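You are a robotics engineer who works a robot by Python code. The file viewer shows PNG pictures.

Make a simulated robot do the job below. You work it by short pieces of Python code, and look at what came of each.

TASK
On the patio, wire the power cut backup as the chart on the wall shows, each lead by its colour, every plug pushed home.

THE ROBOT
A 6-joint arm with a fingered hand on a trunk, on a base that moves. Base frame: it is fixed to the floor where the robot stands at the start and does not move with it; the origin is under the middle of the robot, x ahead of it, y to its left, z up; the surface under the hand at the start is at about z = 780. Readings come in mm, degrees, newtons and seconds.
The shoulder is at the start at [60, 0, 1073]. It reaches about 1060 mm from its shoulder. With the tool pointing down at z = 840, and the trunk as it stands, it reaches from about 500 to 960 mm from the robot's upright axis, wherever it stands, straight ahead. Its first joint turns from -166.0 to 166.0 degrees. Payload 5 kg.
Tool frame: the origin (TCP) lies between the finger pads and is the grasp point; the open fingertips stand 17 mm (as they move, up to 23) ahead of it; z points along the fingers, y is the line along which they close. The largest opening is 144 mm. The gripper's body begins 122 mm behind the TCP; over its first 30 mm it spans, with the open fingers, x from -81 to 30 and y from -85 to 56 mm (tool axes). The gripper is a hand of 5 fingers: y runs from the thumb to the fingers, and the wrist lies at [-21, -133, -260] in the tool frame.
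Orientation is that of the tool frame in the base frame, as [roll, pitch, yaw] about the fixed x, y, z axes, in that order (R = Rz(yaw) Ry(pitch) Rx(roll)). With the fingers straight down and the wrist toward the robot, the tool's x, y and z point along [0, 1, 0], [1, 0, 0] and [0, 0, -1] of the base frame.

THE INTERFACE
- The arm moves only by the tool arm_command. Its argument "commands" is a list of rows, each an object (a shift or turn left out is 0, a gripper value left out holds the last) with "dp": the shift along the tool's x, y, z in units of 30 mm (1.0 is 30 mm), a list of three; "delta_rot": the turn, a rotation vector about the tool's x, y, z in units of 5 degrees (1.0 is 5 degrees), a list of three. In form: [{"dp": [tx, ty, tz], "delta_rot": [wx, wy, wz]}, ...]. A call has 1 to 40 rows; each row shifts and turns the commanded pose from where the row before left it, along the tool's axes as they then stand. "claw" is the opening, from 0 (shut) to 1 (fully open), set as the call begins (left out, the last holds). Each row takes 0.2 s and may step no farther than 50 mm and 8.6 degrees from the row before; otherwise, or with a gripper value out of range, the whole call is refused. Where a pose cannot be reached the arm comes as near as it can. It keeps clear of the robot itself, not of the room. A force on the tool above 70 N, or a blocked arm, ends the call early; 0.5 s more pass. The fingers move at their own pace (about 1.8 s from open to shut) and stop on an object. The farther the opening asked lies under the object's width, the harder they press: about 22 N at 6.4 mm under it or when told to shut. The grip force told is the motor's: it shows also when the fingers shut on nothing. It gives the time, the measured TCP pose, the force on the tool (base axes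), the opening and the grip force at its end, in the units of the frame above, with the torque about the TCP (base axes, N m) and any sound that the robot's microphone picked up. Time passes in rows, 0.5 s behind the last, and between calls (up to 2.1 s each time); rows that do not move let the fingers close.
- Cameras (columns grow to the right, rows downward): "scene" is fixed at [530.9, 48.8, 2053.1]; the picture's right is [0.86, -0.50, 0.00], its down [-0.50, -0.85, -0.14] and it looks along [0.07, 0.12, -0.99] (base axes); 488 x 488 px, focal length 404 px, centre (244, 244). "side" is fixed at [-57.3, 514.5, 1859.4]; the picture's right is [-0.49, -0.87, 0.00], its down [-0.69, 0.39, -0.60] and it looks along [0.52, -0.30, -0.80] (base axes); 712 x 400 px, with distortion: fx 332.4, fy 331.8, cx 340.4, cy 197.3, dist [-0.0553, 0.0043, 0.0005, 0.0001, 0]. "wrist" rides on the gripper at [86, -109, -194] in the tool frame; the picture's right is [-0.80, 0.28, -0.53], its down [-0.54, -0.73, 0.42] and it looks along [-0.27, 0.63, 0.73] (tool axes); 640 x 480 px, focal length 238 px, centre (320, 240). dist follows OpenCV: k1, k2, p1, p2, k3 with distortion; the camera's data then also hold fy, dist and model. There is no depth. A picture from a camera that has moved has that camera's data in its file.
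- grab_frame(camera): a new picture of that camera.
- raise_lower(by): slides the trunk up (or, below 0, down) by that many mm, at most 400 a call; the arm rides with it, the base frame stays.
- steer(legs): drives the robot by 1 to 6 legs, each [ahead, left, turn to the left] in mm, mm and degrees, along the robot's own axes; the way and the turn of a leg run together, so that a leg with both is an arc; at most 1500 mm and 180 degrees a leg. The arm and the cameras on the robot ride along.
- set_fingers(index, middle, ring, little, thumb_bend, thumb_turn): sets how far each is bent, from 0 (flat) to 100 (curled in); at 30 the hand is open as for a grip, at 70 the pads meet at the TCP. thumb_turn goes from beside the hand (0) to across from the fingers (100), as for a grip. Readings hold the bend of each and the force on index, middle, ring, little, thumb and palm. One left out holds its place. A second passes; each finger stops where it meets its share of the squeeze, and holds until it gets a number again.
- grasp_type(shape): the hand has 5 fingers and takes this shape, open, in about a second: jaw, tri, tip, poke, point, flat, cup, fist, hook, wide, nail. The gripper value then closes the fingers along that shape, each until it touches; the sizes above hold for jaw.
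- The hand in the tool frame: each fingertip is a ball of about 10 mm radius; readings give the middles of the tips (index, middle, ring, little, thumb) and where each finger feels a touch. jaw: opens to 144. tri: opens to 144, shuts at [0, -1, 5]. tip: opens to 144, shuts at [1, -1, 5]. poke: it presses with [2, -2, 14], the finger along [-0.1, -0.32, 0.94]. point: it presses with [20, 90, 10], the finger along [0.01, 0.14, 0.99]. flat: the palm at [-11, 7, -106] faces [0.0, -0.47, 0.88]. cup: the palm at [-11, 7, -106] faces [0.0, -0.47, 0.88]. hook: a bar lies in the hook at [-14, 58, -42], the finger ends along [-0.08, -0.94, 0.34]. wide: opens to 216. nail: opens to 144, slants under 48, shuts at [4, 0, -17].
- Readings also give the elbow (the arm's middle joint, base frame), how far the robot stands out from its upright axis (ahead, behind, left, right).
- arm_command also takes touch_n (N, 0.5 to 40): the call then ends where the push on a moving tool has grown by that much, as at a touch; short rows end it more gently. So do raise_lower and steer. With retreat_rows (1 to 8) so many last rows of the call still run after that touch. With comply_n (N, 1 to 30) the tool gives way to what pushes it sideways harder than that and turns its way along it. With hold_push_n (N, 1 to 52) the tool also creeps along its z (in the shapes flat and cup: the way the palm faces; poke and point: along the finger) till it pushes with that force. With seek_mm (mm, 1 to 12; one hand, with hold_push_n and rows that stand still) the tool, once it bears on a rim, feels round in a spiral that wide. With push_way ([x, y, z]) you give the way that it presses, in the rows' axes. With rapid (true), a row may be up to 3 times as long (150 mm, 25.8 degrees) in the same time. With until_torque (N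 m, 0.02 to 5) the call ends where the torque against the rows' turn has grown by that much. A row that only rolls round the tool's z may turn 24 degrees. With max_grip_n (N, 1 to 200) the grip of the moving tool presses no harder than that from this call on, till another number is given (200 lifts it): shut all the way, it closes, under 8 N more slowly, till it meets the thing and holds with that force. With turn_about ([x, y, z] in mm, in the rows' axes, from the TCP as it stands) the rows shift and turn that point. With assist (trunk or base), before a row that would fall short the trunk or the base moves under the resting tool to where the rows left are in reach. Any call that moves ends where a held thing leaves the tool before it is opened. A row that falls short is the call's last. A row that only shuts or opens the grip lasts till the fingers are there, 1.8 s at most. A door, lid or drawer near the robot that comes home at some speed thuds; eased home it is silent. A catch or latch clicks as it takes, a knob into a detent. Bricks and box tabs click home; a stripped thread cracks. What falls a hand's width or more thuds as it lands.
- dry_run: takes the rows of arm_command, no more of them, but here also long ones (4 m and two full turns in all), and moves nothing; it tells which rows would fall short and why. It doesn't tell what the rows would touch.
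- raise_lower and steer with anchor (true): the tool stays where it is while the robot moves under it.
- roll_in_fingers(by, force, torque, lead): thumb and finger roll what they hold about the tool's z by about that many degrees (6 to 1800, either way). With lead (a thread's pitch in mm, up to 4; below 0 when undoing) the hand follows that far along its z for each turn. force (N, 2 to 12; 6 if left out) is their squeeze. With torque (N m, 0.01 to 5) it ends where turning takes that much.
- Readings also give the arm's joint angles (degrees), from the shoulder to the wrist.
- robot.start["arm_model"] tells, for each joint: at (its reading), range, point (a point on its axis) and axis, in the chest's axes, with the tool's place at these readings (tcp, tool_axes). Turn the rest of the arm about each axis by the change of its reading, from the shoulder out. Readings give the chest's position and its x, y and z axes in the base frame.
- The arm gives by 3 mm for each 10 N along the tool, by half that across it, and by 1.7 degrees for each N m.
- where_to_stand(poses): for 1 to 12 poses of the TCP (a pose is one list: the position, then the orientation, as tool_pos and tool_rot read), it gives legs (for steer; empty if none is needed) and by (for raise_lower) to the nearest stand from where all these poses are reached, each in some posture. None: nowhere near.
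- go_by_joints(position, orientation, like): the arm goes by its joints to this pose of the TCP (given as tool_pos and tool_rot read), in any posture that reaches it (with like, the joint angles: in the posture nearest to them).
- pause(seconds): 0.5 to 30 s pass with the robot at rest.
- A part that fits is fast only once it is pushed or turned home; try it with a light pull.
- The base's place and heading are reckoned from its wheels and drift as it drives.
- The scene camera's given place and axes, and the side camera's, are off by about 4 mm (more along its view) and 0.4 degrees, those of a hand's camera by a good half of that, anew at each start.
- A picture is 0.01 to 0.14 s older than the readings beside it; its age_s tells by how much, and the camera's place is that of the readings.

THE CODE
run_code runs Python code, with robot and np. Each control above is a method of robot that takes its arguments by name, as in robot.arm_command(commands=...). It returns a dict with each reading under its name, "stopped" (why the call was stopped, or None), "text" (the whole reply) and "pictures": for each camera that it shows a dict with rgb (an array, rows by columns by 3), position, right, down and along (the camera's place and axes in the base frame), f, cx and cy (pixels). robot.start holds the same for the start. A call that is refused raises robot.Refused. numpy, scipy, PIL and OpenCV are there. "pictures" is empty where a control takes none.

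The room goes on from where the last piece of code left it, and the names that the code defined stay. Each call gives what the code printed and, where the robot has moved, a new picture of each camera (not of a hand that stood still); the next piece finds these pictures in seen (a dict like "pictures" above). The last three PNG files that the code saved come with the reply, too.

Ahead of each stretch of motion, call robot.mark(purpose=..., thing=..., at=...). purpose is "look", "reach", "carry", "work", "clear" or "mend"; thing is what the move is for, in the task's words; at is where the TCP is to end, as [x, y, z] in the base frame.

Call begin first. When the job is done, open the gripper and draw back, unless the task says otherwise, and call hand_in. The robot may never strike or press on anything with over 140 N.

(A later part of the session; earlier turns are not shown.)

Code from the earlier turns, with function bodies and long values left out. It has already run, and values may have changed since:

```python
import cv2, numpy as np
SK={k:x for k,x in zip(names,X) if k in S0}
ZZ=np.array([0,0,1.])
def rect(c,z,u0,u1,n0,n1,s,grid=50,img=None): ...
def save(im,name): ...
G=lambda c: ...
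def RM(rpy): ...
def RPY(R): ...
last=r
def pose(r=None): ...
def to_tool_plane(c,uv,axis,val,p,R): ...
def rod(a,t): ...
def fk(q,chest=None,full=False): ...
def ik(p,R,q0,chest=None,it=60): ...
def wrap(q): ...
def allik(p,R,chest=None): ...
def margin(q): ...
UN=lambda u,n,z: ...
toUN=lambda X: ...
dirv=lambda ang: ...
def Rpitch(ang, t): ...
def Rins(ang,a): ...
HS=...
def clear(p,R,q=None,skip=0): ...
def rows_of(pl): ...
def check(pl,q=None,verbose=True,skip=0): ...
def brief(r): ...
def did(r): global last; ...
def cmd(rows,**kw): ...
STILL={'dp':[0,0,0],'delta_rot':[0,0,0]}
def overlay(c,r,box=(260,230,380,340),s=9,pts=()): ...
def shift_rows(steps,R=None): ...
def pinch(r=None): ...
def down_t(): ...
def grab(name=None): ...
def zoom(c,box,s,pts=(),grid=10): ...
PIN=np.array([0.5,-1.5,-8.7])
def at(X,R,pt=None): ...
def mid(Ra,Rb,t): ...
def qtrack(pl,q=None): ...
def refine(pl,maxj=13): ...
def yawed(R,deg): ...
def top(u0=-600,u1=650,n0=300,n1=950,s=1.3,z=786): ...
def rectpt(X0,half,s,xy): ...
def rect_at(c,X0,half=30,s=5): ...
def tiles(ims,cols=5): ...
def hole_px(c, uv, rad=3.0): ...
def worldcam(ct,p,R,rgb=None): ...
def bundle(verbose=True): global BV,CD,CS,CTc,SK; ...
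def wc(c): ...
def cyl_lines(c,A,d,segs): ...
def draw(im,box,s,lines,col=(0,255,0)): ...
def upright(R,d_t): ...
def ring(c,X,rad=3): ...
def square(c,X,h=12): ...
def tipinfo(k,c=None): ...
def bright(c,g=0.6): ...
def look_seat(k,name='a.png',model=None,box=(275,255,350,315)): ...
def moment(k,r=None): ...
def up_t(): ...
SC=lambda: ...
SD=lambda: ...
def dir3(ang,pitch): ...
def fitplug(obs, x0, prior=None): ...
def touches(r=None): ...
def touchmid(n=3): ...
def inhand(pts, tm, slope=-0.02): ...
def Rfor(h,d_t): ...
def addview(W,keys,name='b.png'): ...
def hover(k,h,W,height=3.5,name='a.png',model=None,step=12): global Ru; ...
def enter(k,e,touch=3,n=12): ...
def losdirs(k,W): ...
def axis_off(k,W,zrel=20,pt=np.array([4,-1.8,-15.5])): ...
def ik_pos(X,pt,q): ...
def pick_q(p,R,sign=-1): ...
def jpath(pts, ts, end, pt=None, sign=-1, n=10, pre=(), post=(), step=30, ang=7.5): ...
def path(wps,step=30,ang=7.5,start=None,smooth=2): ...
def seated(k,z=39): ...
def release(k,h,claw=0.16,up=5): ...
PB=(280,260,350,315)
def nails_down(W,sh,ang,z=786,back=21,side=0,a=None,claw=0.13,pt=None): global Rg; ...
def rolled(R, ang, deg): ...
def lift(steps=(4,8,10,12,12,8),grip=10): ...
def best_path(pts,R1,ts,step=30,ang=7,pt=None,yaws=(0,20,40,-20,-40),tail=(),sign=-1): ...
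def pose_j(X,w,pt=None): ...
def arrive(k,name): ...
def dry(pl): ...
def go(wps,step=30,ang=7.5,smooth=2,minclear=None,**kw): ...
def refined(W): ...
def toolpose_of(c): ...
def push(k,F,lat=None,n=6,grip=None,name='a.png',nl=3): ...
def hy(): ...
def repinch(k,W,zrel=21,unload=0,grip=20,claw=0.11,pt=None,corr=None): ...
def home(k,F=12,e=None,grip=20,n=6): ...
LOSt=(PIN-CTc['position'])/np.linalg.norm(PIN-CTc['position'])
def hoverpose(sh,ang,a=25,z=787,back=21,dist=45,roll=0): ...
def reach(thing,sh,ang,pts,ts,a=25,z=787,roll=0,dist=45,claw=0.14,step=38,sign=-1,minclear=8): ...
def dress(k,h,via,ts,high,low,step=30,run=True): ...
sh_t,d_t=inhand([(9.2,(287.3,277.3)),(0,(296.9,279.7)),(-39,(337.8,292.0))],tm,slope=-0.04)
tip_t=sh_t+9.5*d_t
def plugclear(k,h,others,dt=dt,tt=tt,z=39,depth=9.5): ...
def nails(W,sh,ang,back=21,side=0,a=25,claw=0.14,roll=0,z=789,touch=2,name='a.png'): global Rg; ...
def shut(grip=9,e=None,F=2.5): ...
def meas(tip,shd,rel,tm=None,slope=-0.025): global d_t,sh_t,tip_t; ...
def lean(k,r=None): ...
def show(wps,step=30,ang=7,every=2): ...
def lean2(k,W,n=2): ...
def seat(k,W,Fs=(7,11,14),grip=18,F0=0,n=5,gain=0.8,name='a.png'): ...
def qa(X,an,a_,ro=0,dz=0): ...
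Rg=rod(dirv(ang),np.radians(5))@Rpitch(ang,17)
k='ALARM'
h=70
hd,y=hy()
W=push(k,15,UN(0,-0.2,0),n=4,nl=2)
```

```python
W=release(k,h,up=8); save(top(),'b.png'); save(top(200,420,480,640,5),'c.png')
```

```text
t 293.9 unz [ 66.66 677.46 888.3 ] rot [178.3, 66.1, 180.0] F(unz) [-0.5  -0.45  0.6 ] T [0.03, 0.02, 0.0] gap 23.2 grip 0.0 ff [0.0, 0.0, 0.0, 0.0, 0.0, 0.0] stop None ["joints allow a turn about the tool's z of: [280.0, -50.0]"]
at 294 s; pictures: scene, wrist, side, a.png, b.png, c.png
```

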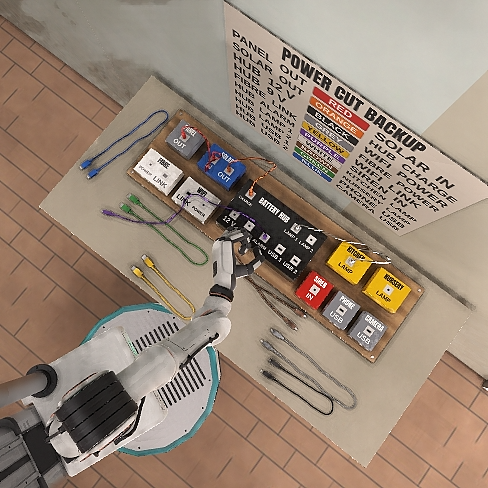

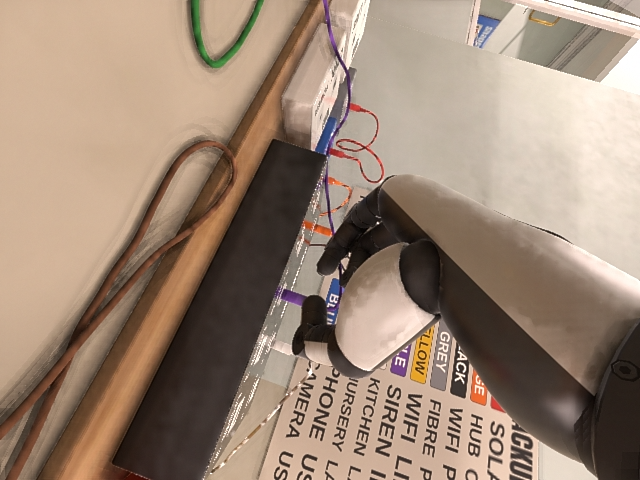

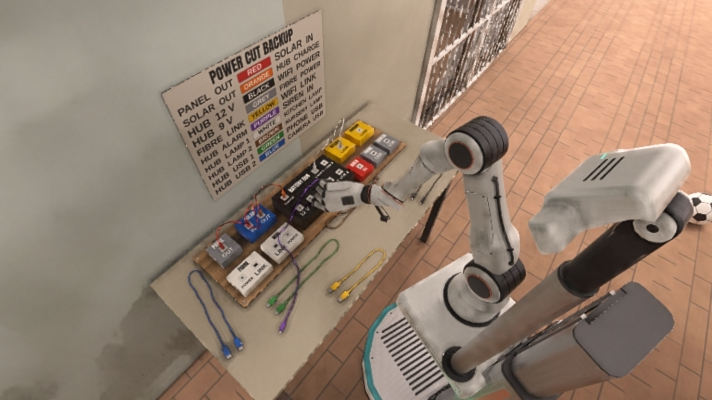

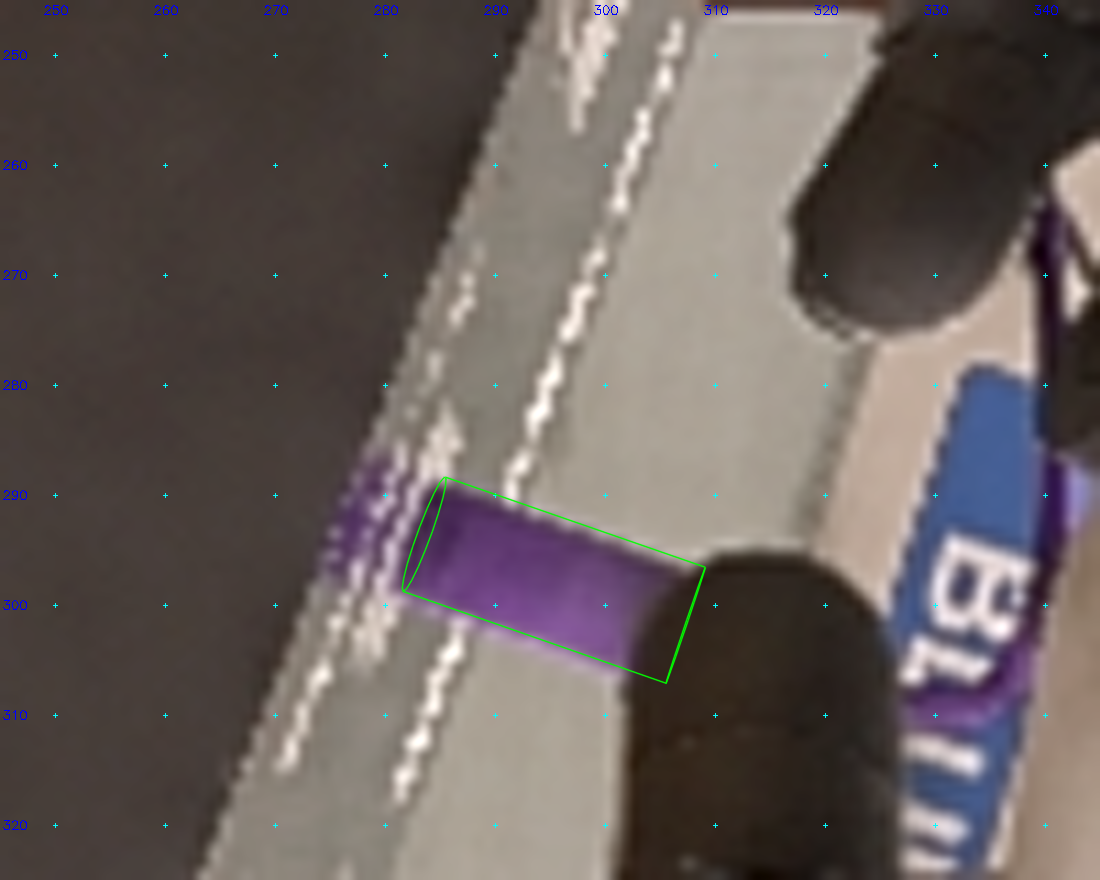

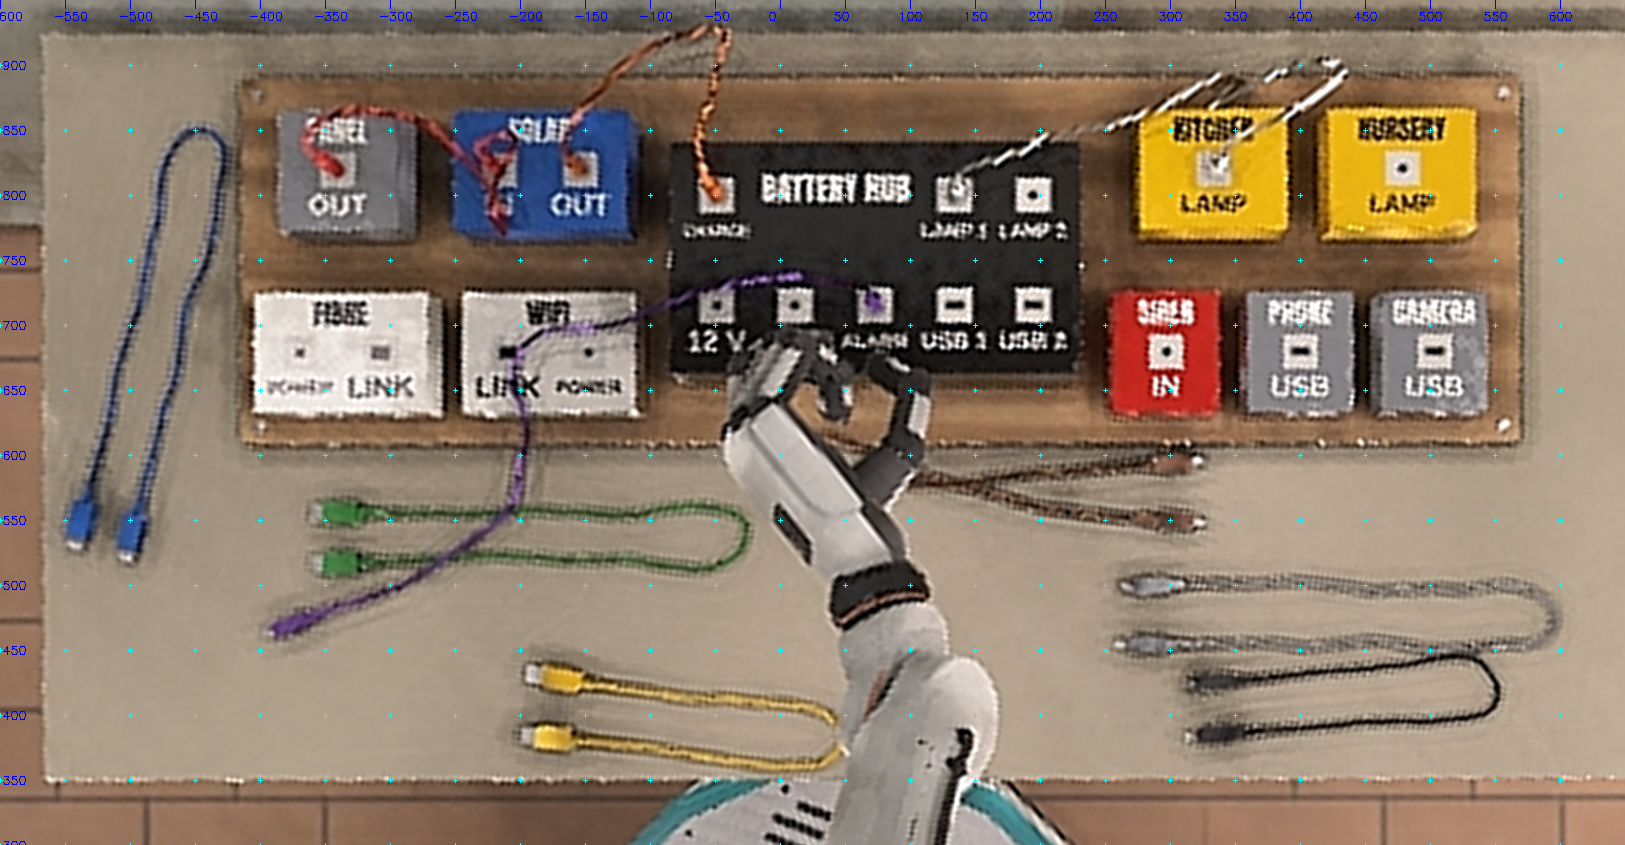

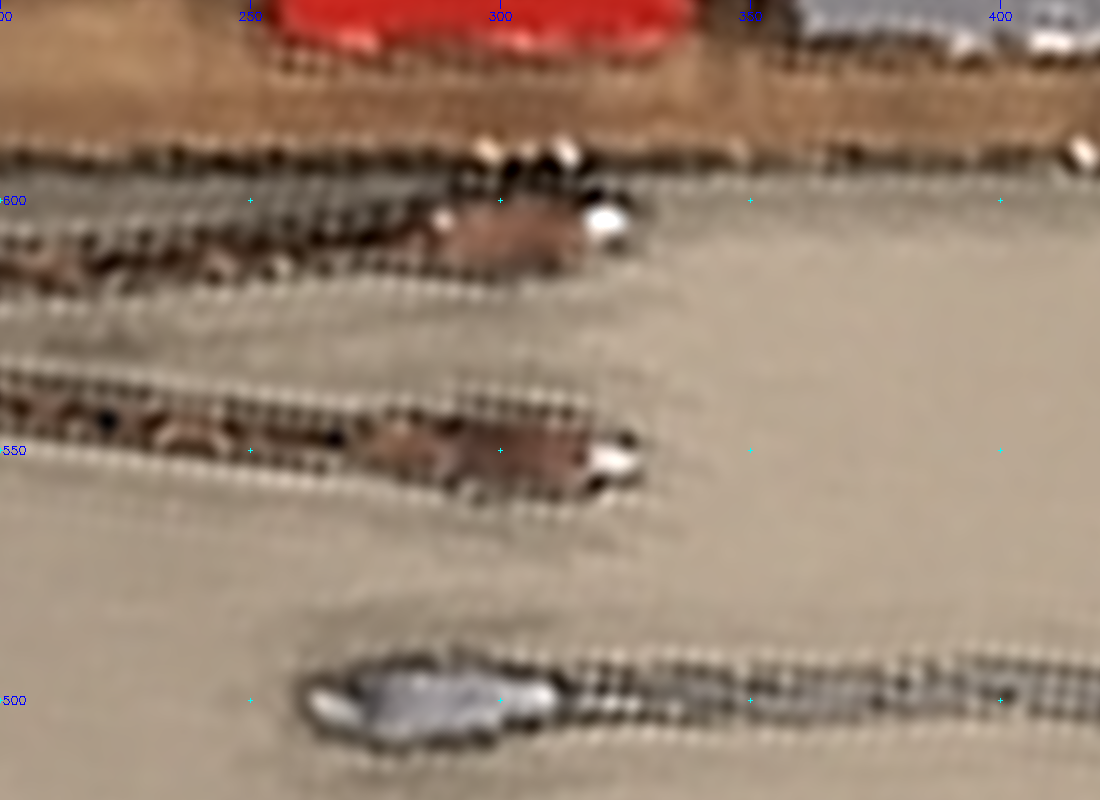

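```python
print(last['stands out'])
for dz in (0,-120):
  for an in (-10,-15,-20):
    print(dz,an,[ (a_,ro,qa(UN(297,549,784),an,a_,ro,dz)[3]) for a_ in (20,15,10) for ro in (-5,-3)])
HS[5]=[0,-50,-27,13]
for an,a_,ro in ((-18,15,-5),(-15,12,-4)):
    R=rod(dirv(an),np.radians(-ro))@Rpitch(an,a_); p,R=at(UN(297,549,784.5),R); C=toUN(p+HS[:,:3]@R.T); print(np.c_[C,C[:,2]-HS[:,3]][[2,5,6,7,8,9,10,11]].round(),clear(p,R,None,2))
for k_,h_ in (('LAMP2',110),('NURSERY',50)):
  for a_ in (15,20,25):
    dt=np.array([np.cos(np.radians(a_)),-0.02,np.sin(np.radians(a_))]); print(k_,a_,plugclear(k_,h_,['LAMP1','ALARM','KITCHEN'],dt,np.array([1.5,-1,-9])+28*dt))
```

```text
[655.0, 319.0, 319.0, 319.0]
0 -10 [(20, -5, -169.0), (20, -3, -168.0), (15, -5, -166.0), (15, -3, -164.0), (10, -5, -163.0), (10, -3, -161.0)]
0 -15 [(20, -5, -165.0), (20, -3, -164.0), (15, -5, -163.0), (15, -3, -161.0), (10, -5, -159.0), (10, -3, -158.0)]
0 -20 [(20, -5, -162.0), (20, -3, -160.0), (15, -5, -159.0), (15, -3, -157.0), (10, -5, -156.0), (10, -3, -154.0)]
-120 -10 [(20, -5, -162.0), (20, -3, -160.0), (15, -5, -159.0), (15, -3, -157.0), (10, -5, -155.0), (10, -3, -153.0)]
-120 -15 [(20, -5, -158.0), (20, -3, -156.0), (15, -5, -155.0), (15, -3, -153.0), (10, -5, -152.0), (10, -3, -150.0)]
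-120 -20 [(20, -5, -154.0), (20, -3, -152.0), (15, -5, -151.0), (15, -3, -149.0), (10, -5, -148.0), (10, -3, -146.0)]
[[284. 507. 808. 796.]
 [306. 595. 806. 793.]
 [297. 594. 858. 834.]
 [281. 579. 896. 868.]
 [273. 538. 798. 787.]
 [262. 505. 799. 788.]
 [250. 549. 800. 789.]
 [240. 514. 795. 784.]] (2.6, 5)
[[288. 507. 809. 797.]
 [305. 596. 806. 793.]
 [298. 594. 858. 834.]
 [286. 579. 896. 868.]
 [275. 537. 799. 788.]
 [265. 503. 801. 790.]
 [251. 546. 802. 791.]
 [242. 511. 798. 787.]] (1.8, 5)
LAMP2 15 ([('LAMP1', 21, 9), ('ALARM', 70, 9), ('KITCHEN', 68, 5)], ([13.0, 63.0, 68.0, -68.0, -102.0, 1.0], 55), (-12.6, 19))
LAMP2 20 ([('LAMP1', 19, 9), ('ALARM', 70, 9), ('KITCHEN', 68, 5)], ([12.0, 61.0, 68.0, -73.0, -99.0, 5.0], 57), (5.5, 19))
LAMP2 25 ([('LAMP1', 17, 9), ('ALARM', 71, 9), ('KITCHEN', 68, 5)], ([11.0, 60.0, 66.0, -77.0, -97.0, 10.0], 58), (8.9, 1))
NURSERY 15 ([('LAMP1', 225, 4), ('ALARM', 287, 4), ('KITCHEN', 48, 3)], ([18.0, 60.0, 79.0, -37.0, -57.0, -32.0], 58), (6.1, 2))
NURSERY 20 ([('LAMP1', 226, 4), ('ALARM', 288, 4), ('KITCHEN', 48, 3)], ([18.0, 59.0, 78.0, -45.0, -52.0, -25.0], 59), (7.2, 1))
NURSERY 25 ([('LAMP1', 228, 4), ('ALARM', 290, 4), ('KITCHEN', 49, 3)], ([18.0, 58.0, 76.0, -54.0, -48.0, -16.0], 60), (8.0, 1))
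at 294 s; pictures: none, as the robot has not moved
```

```python
def Rpick(ang,a,roll=0): return rod(dirv(ang),np.radians(-roll))@Rpitch(ang,a)   # roll>0 raises the index side
def hoverpose(sh,ang,a=25,z=787,back=21,dist=45,roll=0):
    R=Rpick(ang,a,roll); return at(UN(sh[0],sh[1],z)-back*dirv(ang)-dist*(R@LOSt)+6*ZZ,R)
def nails(W,X,R,claw=0.13,z=789,touch=2.5,name='a.png',n=7):
    global Rg
    Rg=R; pl=path([at(UN(X[0],X[1],z),Rg,np.array([0.5,-0.8,-8.7]))],step=12,ang=5,start=toolpose_of(W)); ok,q,cl,j=check(pl); assert ok
    cmd(rows_of(pl),claw=claw)
    cmd(shift_rows([-1.0*ZZ]*n),touch_n=touch); W=grab(); p,R=toolpose_of(W); print('pin',toUN(p+R@PIN))
    save(zoom(bright(W,.85),PB,14),name); return W
def gp(sh,ang,back=20,side=0): return toUN(UN(sh[0],sh[1],0)-back*dirv(ang)+side*dirv(ang-90))[:2]
LEAD='brown'; sh=(316,545); ang=-18
W=reach('brown lead plug',sh,ang,[UN(85,615,925),UN(250,560,900)],[0.15,0.75],a=15,roll=-5)
```

```text
rows 21 ik True margin 8 jump 12 |j6|min 64 clear (16.6, 5) end [  -1.   54.   66. -156. -113.   44.]
t 298.5 unz [309.6  565.01 824.9 ] rot [-174.9, -14.8, -88.1] F(unz) [-0.24  0.2  -0.5 ] T [0.0, 0.0, 0.0] gap 20.1 grip 0.1 ff [0.1, 0.1, 0.0, 0.0, 0.0, 0.0] stop None ["joints allow a turn about the tool's z of: [150.0, -10.0]"]
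at 299 s; pictures: scene, wrist, side, a.png
```

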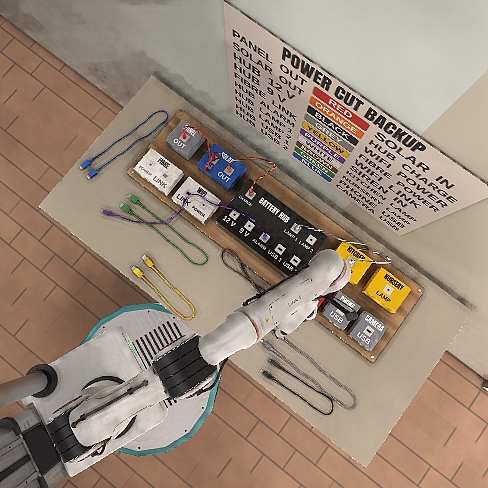

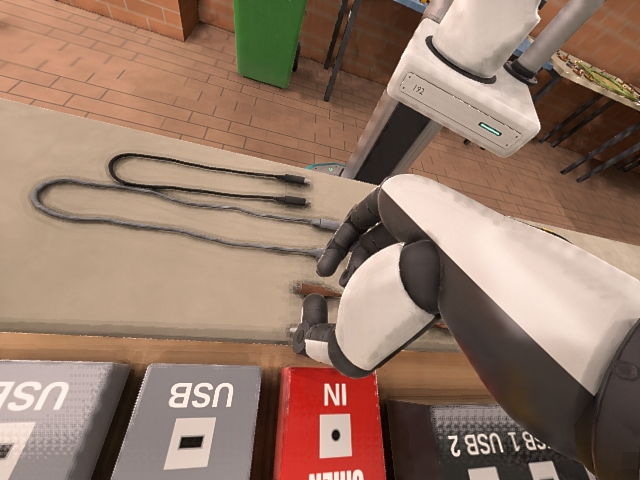

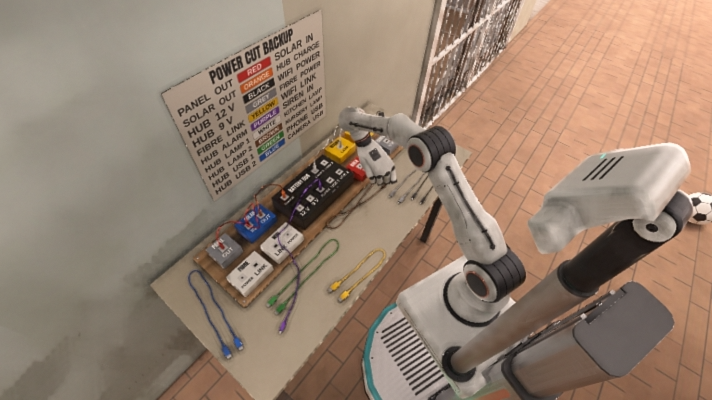

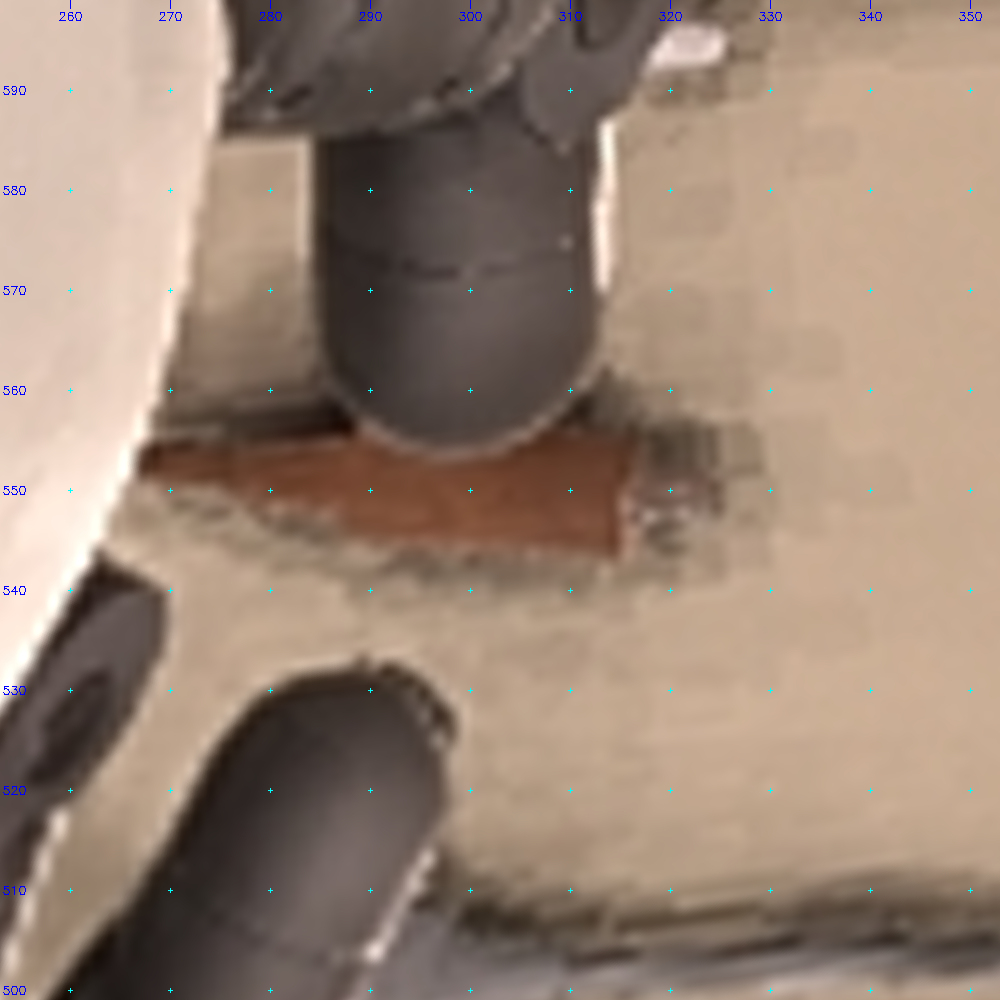

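```python
W=nails(W,gp((315.5,548.4),-4,19.5,0.5),Rpick(-17.5,15,-5),claw=0.12)
```

```text
rows 6 ik True margin 4 jump 2 |j6|min 104 clear (5.6, 5) end [  -2.   54.   72. -160. -104.   41.]
t 300.0 unz [297.01 549.03 780.2 ] rot [-174.8, -15.0, -87.1] F(unz) [-0.2  -0.24  0.6 ] T [0.0, 0.06, -0.01] gap 15.8 grip 0.0 ff [0.0, 0.0, 0.0, 0.0, 0.0, 0.0] stop None ["joints allow a turn about the tool's z of: [150.0, 0.0]"]
t 301.3 unz [296.83 548.56 779.8 ] rot [-174.8, -14.9, -87.1] F(unz) [ 0.19 -0.61  0.1 ] T [-0.02, -0.01, 0.01] gap 15.7 grip 0.0 ff [0.0, 0.0, 0.0, 0.1, 0.0, 0.1] stop stopped in row 4: the force on the tool changed by as much as was asked; the commanded pose now lies on the row's line, as far along as the tool got ["joints allow a turn about the tool's z of: [150.0, 0.0]", "stopped in row 4: the force on the tool changed by as much as was asked; the commanded pose now lies on the row's line, as far along as the tool got"]
pin [296.13 549.76 788.11]
at 301 s; pictures: scene, wrist, side, a.png
```

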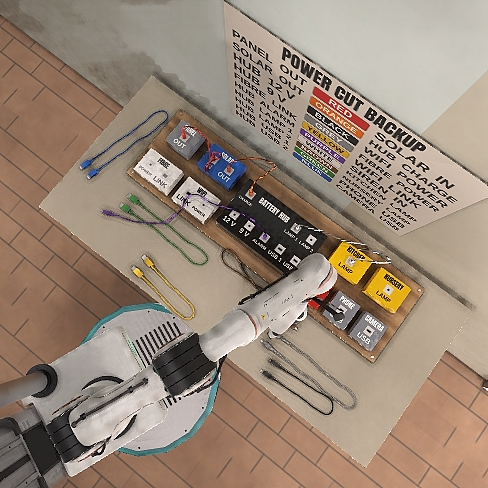

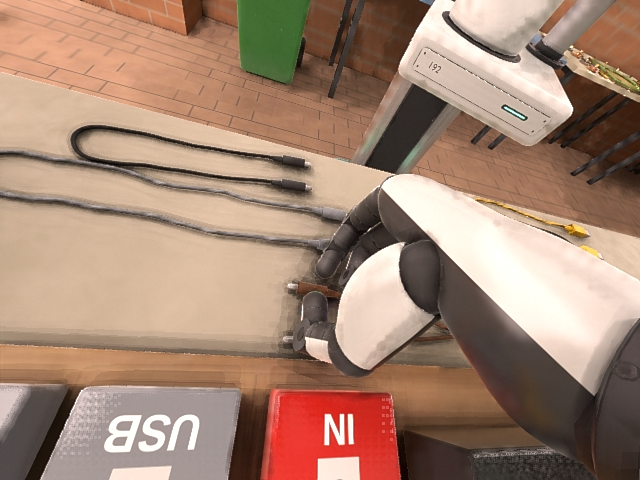

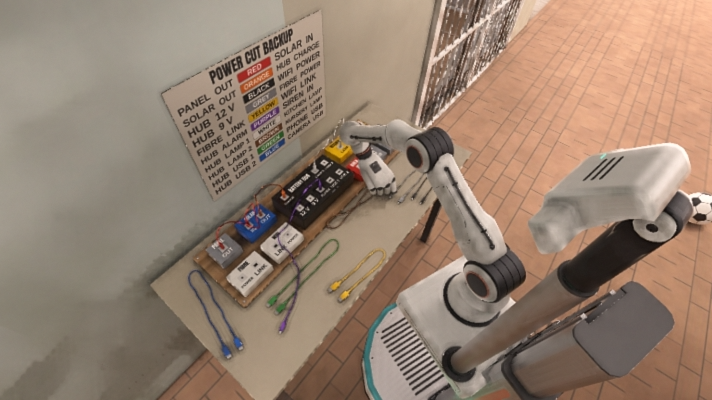

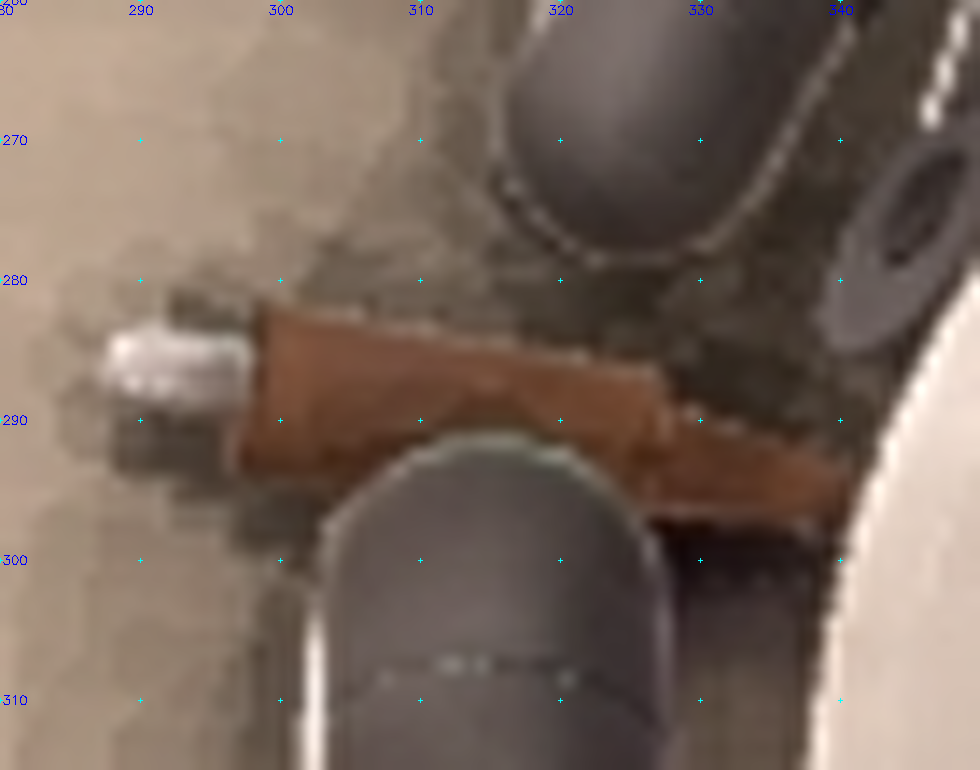

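```python
def cop(r=None):
    r=r or last; p,R=pose(r); F=np.array(r.get('mean force',r['force'])); T=np.array(r['ft_torque'])*1000; F1=np.array(r['force'])
    e=np.cross(ZZ,T)/F1[2]; return (R.T@e).round(),toUN(p+e).round()
cmd([STILL]*5,hold_push_n=4,push_way=down_t()); W=grab(); p,R=toolpose_of(W); print(toUN(p+R@PIN),cop()); save(zoom(bright(W,.85),(270,220,390,390),6),'a.png')
```

```text
t 302.5 unz [296.84 549.96 775.7 ] rot [-174.8, -14.9, -87.1] F(unz) [ 0.78 -0.74  4.6 ] T [0.02, 0.04, 0.02] gap 16.1 grip 0.2 ff [3.1, 0.1, 0.0, 0.1, 0.7, 0.0] stop None ['mean force: [0.03, -0.07, 0.78]', 'touch: [[-3.9, 22.9, -8.1], -, -, -, [-4.0, -43.7, -14.2]]', "joints allow a turn about the tool's z of: [140.0, 0.0]"]
[296.28 550.33 784.  ] (array([-5.,  8., -2.]), array([290., 543., 776.]))
at 303 s; pictures: scene, wrist, side, a.png
```

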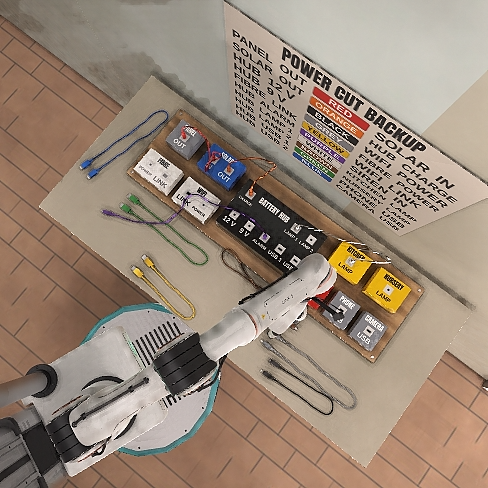

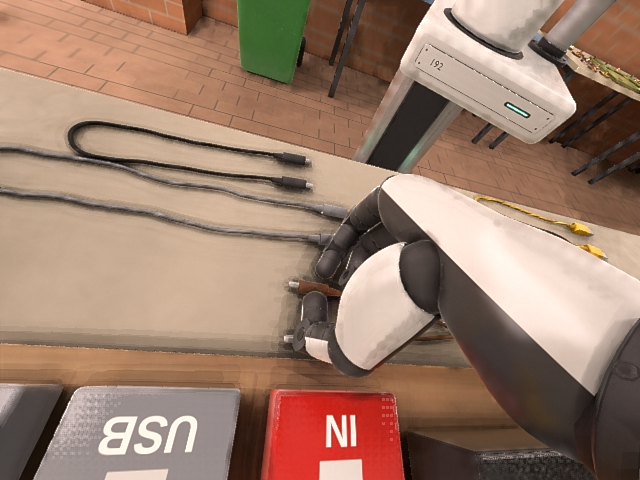

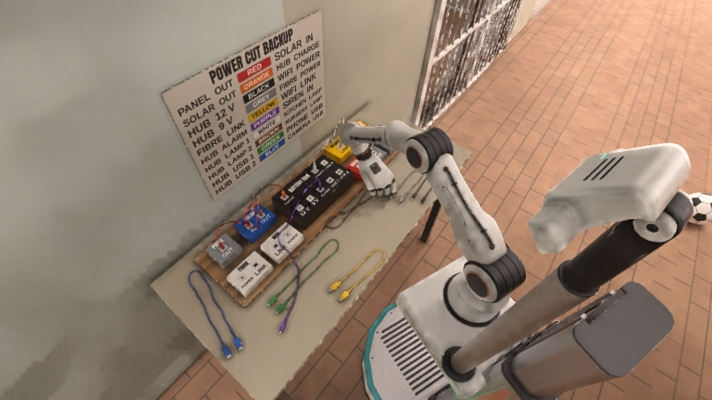

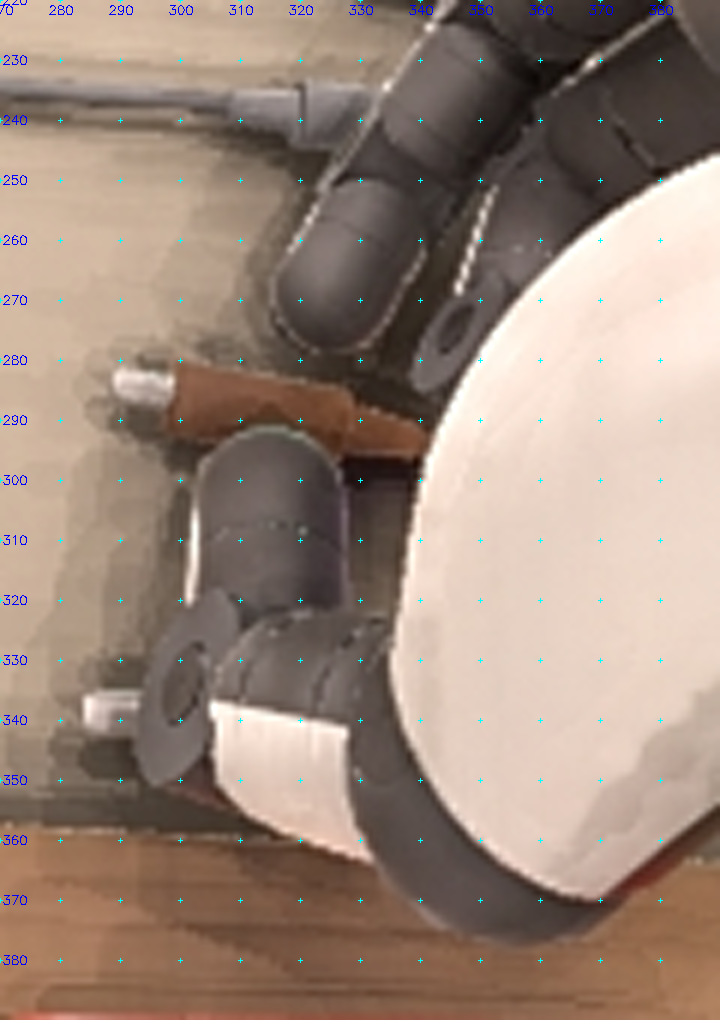

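```python
W=shut(9,F=3)
```

```text
t 305.1 unz [297.29 549.99 774.2 ] rot [-174.7, -14.9, -87.1] F(unz) [ 0.32 -0.02  3.  ] T [0.01, -0.02, 0.02] gap 6.1 grip 5.2 ff [5.2, 0.0, 0.0, 0.1, 4.2, 0.0] stop None ['mean force: [-0.73, -0.26, 2.91]', 'touch: [[3.0, 7.6, -11.5], -, -, -, [4.8, -6.0, -12.1]]', "joints allow a turn about the tool's z of: [140.0, 0.0]"]
pin [295.83 551.22 782.83]
at 305 s; pictures: scene, wrist, side, b.png
```

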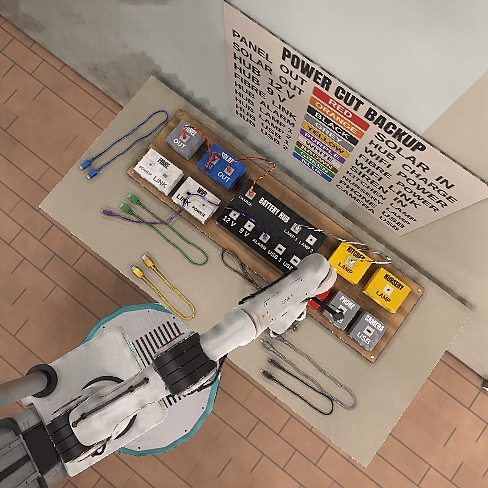

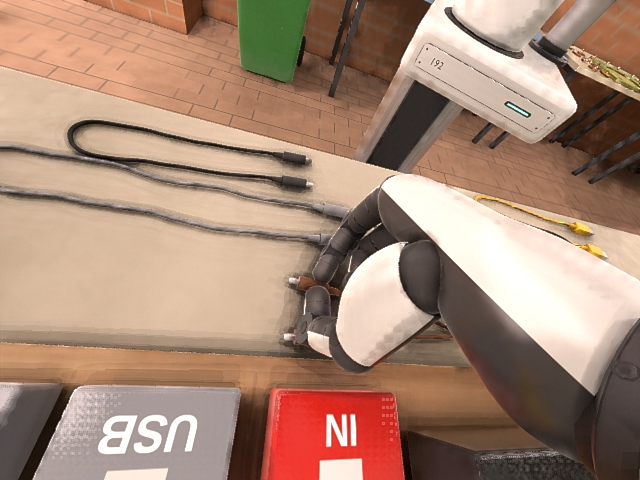

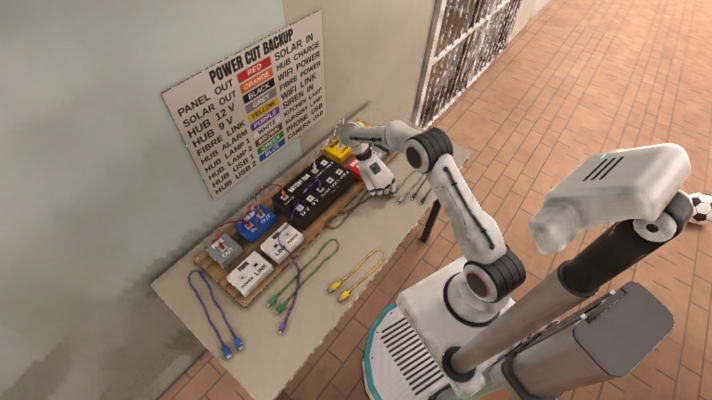

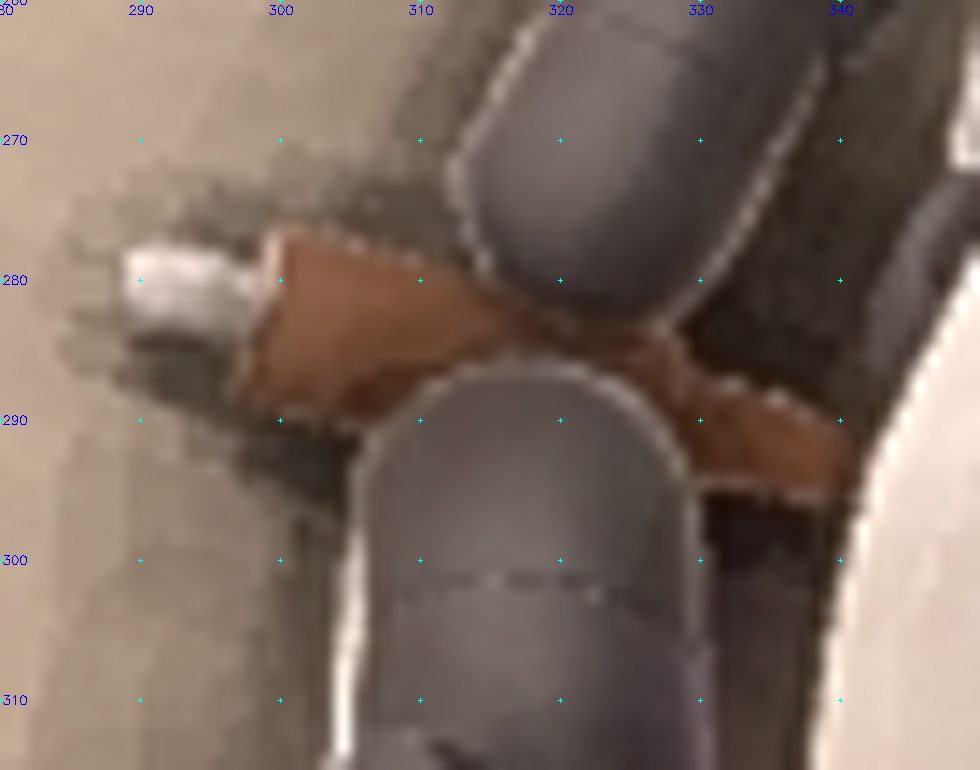

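```python
k='NURSERY'; robot.mark(purpose='carry',thing='brown plug to NURSERY LAMP',at=(SK[k]+25*ZZ).round().tolist())
W=lift(grip=11)
```

```text
t 306.8 unz [296.98 548.94 828.7 ] rot [-174.7, -14.9, -87.1] F(unz) [0.07 0.72 1.1 ] T [0.01, 0.04, 0.0] gap 5.1 grip 4.7 ff [3.9, 0.1, 0.0, 0.0, 3.9, 0.0] stop None ['touch: [[2.2, 4.8, -11.2], -, -, -, [2.5, -5.1, -12.0]]', "joints allow a turn about the tool's z of: [150.0, -10.0]"]
at 307 s; pictures: scene, wrist, side, a.png
```

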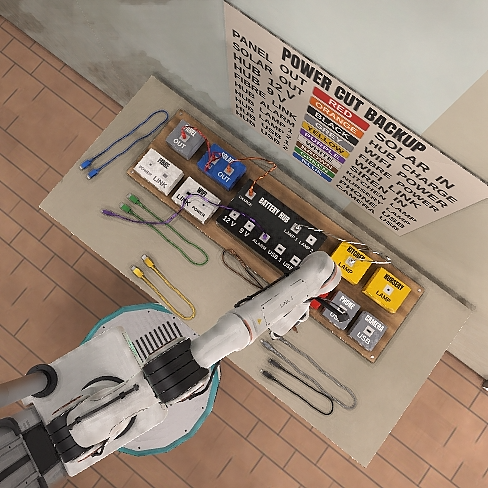

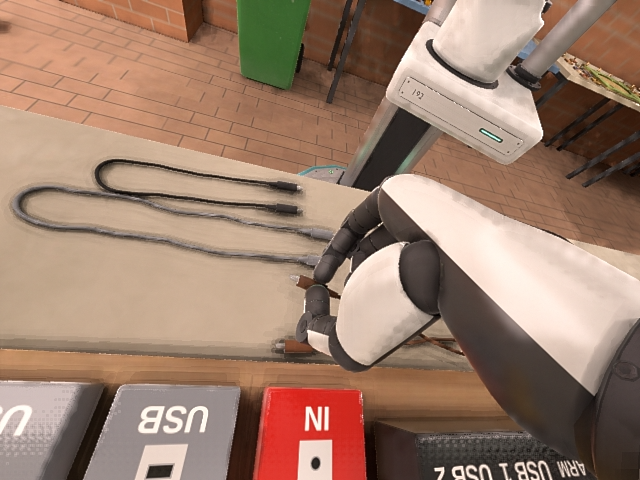

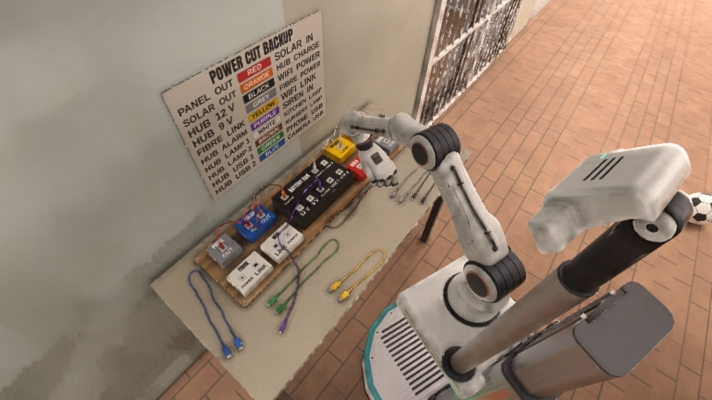

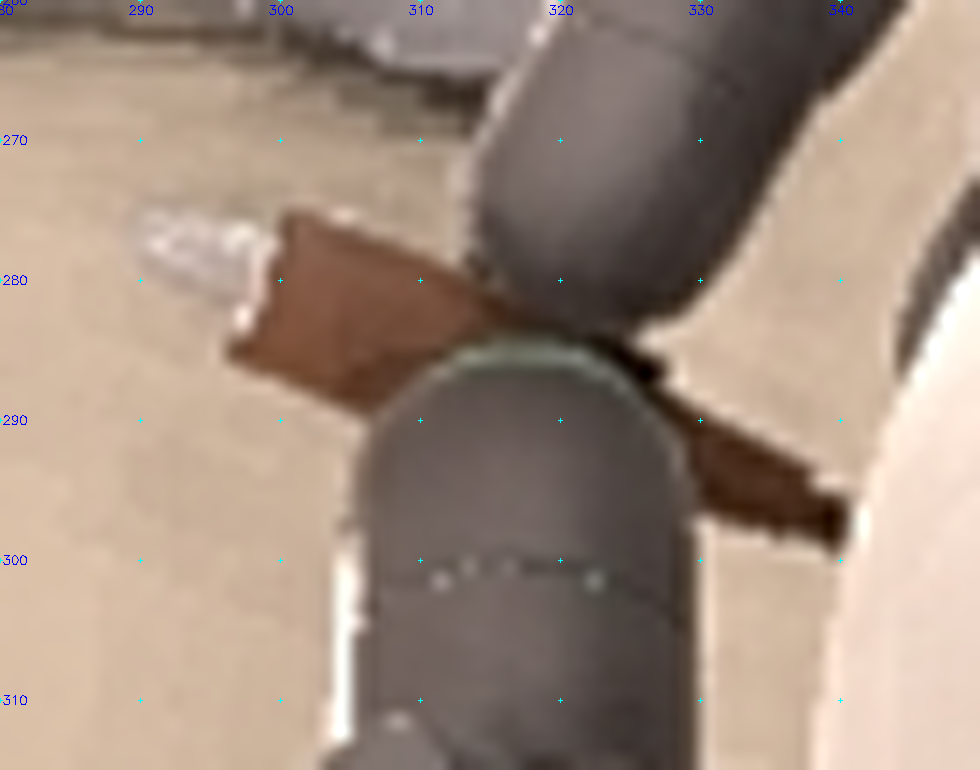

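```python
meas((289.3,276.4),(298.7,280.1),(337.7,296.2),touchmid(1),slope=0.0)
h=50; Ri=Rfor(h,d_t); end=at(SK[k]+42*ZZ,Ri,tip_t)
wps=jpath([UN(285,555,950),UN(265,580,1150),UN(250,600,1430),UN(130,545,1440),UN(150,555,1340),UN(330,690,1120)],[0.15,0.45,0.68,0.76,0.82,0.92],at(UN(445,795,965),Ri),post=[end])
show(wps,34,7,every=2)
```

```text
in hand [20.99 -0.71 -4.26 19.57  0.01] grip at -20.0 res [ 1.12  0.14  0.32  0.09 -1.06 -1.17  1.45 -0.68  0.33]
[296. 550. 837.] plug [ 0.95 -0.3  -0.08] fingers 1 -74 [  -2.   50.   72. -158. -110.   42.] (27.4, 5)
[293. 551. 865.] plug [ 0.92 -0.35 -0.17] fingers 21 -77 [   0.   45.   75. -154. -107.   40.] (55.5, 5)
[288. 554. 920.] plug [ 0.85 -0.4  -0.33] fingers 61 -74 [   5.   35.   81. -146. -102.   35.] (109.7, 1)
[283. 558. 970.] plug [ 0.77 -0.42 -0.48] fingers 77 -66 [   9.   27.   86. -139.  -98.   31.] (154.7, 0)
[ 278.  564. 1024.] plug [ 0.69 -0.38 -0.62] fingers 83 -55 [  13.   18.   91. -130.  -93.   26.] (188.4, 0)
[ 272.  571. 1080.] plug [ 0.61 -0.31 -0.73] fingers 82 -43 [  17.   10.   97. -121.  -88.   20.] (230.3, 0)
[ 266.  579. 1140.] plug [ 0.54 -0.21 -0.81] fingers 80 -32 [  20.    3.  102. -112.  -82.   15.] (278.0, 2)
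[ 262.  584. 1205.] plug [ 0.53 -0.1  -0.84] fingers 77 -22 [  21.   -4.  105. -105.  -78.   11.] (331.0, 2)
[ 259.  588. 1268.] plug [ 0.54  0.01 -0.84] fingers 75 -13 [ 22.  -8. 106. -99. -75.   8.] (332.6, 11)
[ 255.  593. 1334.] plug [ 0.55  0.12 -0.82] fingers 73 -4 [ 22. -12. 106. -94. -72.   4.] (326.7, 11)
[ 252.  598. 1400.] plug [ 0.56  0.23 -0.8 ] fingers 72 4 [ 21. -14. 104. -88. -68.   1.] (320.6, 0)
[ 216.  585. 1433.] plug [ 0.54  0.31 -0.78] fingers 71 9 [ 19. -20. 108. -83. -65.  -2.] (332.7, 0)
[ 159.  558. 1438.] plug [ 0.51  0.38 -0.77] fingers 73 12 [ 16. -28. 117. -79. -63.  -5.] (358.8, 0)
[ 137.  548. 1405.] plug [ 0.44  0.39 -0.81] fingers 72 12 [ 13. -32. 125. -74. -60.  -7.] (368.5, 0)
[ 153.  558. 1342.] plug [ 0.36  0.32 -0.87] fingers 69 6 [ 13. -30. 130. -70. -58. -10.] (358.6, 9)
[ 188.  584. 1293.] plug [ 0.3   0.25 -0.92] fingers 66 1 [ 14. -23. 129. -68. -57. -11.] (329.8, 9)
[ 227.  613. 1246.] plug [ 0.23  0.18 -0.96] fingers 63 -4 [ 15. -14. 127. -66. -55. -12.] (297.3, 11)
[ 263.  640. 1202.] plug [ 0.18  0.12 -0.98] fingers 61 -9 [ 16.  -5. 123. -63. -54. -14.] (266.0, 11)
[ 302.  669. 1155.] plug [ 0.12  0.07 -0.99] fingers 59 -12 [ 16.   4. 118. -61. -53. -15.] (232.9, 11)
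[ 339.  699. 1107.] plug [ 0.08  0.04 -1.  ] fingers 56 -15 [ 17.  13. 112. -59. -51. -17.] (199.3, 11)
[ 375.  731. 1060.] plug [ 0.04  0.01 -1.  ] fingers 54 -18 [ 17.  23. 105. -56. -50. -18.] (164.0, 11)
[ 410.  763. 1012.] plug [ 0.02 -0.   -1.  ] fingers 52 -19 [ 17.  33.  97. -53. -48. -20.] (129.1, 11)
[442. 792. 966.] plug [ 0. -0. -1.] fingers 50 -20 [ 17.  42.  88. -51. -47. -21.] (97.3, 3)
[466. 808. 913.] plug [ 0.  0. -1.] fingers 50 -20 [ 17.  51.  81. -50. -48. -23.] (57.5, 19)
rows 47 ik True margin 6 jump 5 |j6|min 47 clear (27.4, 5) end [ 17.  53.  79. -49. -48. -23.]
at 307 s; pictures: none, as the robot has not moved
```

```python
wps=jpath([UN(285,555,950),UN(265,580,1150),UN(255,600,1430),UN(145,560,1440),UN(165,570,1340),UN(330,690,1120)],[0.15,0.45,0.68,0.76,0.82,0.92],at(UN(445,795,965),Ri),post=[end])
go(wps,step=31,ang=7,minclear=8); W=arrive(k,k)
```

```text
rows 49 ik True margin 6 jump 5 |j6|min 47 clear (27.4, 5) end [ 17.  53.  79. -49. -48. -23.]
t 315.9 unz [ 351.59  717.8  1087.4 ] rot [-168.8, 73.3, 179.1] F(unz) [0.22 0.56 0.2 ] T [0.02, 0.02, -0.02] gap 2.5 grip 5.5 ff [5.8, 0.0, 0.0, 0.1, 5.8, 0.0] stop None ['touch: [[0.4, 5.2, -10.6], -, -, -, [2.1, -5.8, -10.8]]', "joints allow a turn about the tool's z of: [260.0, -70.0]"]
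t 318.2 unz [472.4  817.11 901.3 ] rot [-177.7, 70.4, 163.9] F(unz) [-0.84  0.33  0.1 ] T [0.01, 0.02, 0.0] gap 2.2 grip 4.3 ff [7.3, 0.0, 0.0, 0.0, 6.3, 0.0] stop None ['touch: [[0.7, 5.5, -9.7], -, -, -, [0.3, -5.5, -10.9]]', "joints allow a turn about the tool's z of: [260.0, -70.0]"]
at 319 s; pictures: scene, wrist, side, b.png, a.png, c.png
```

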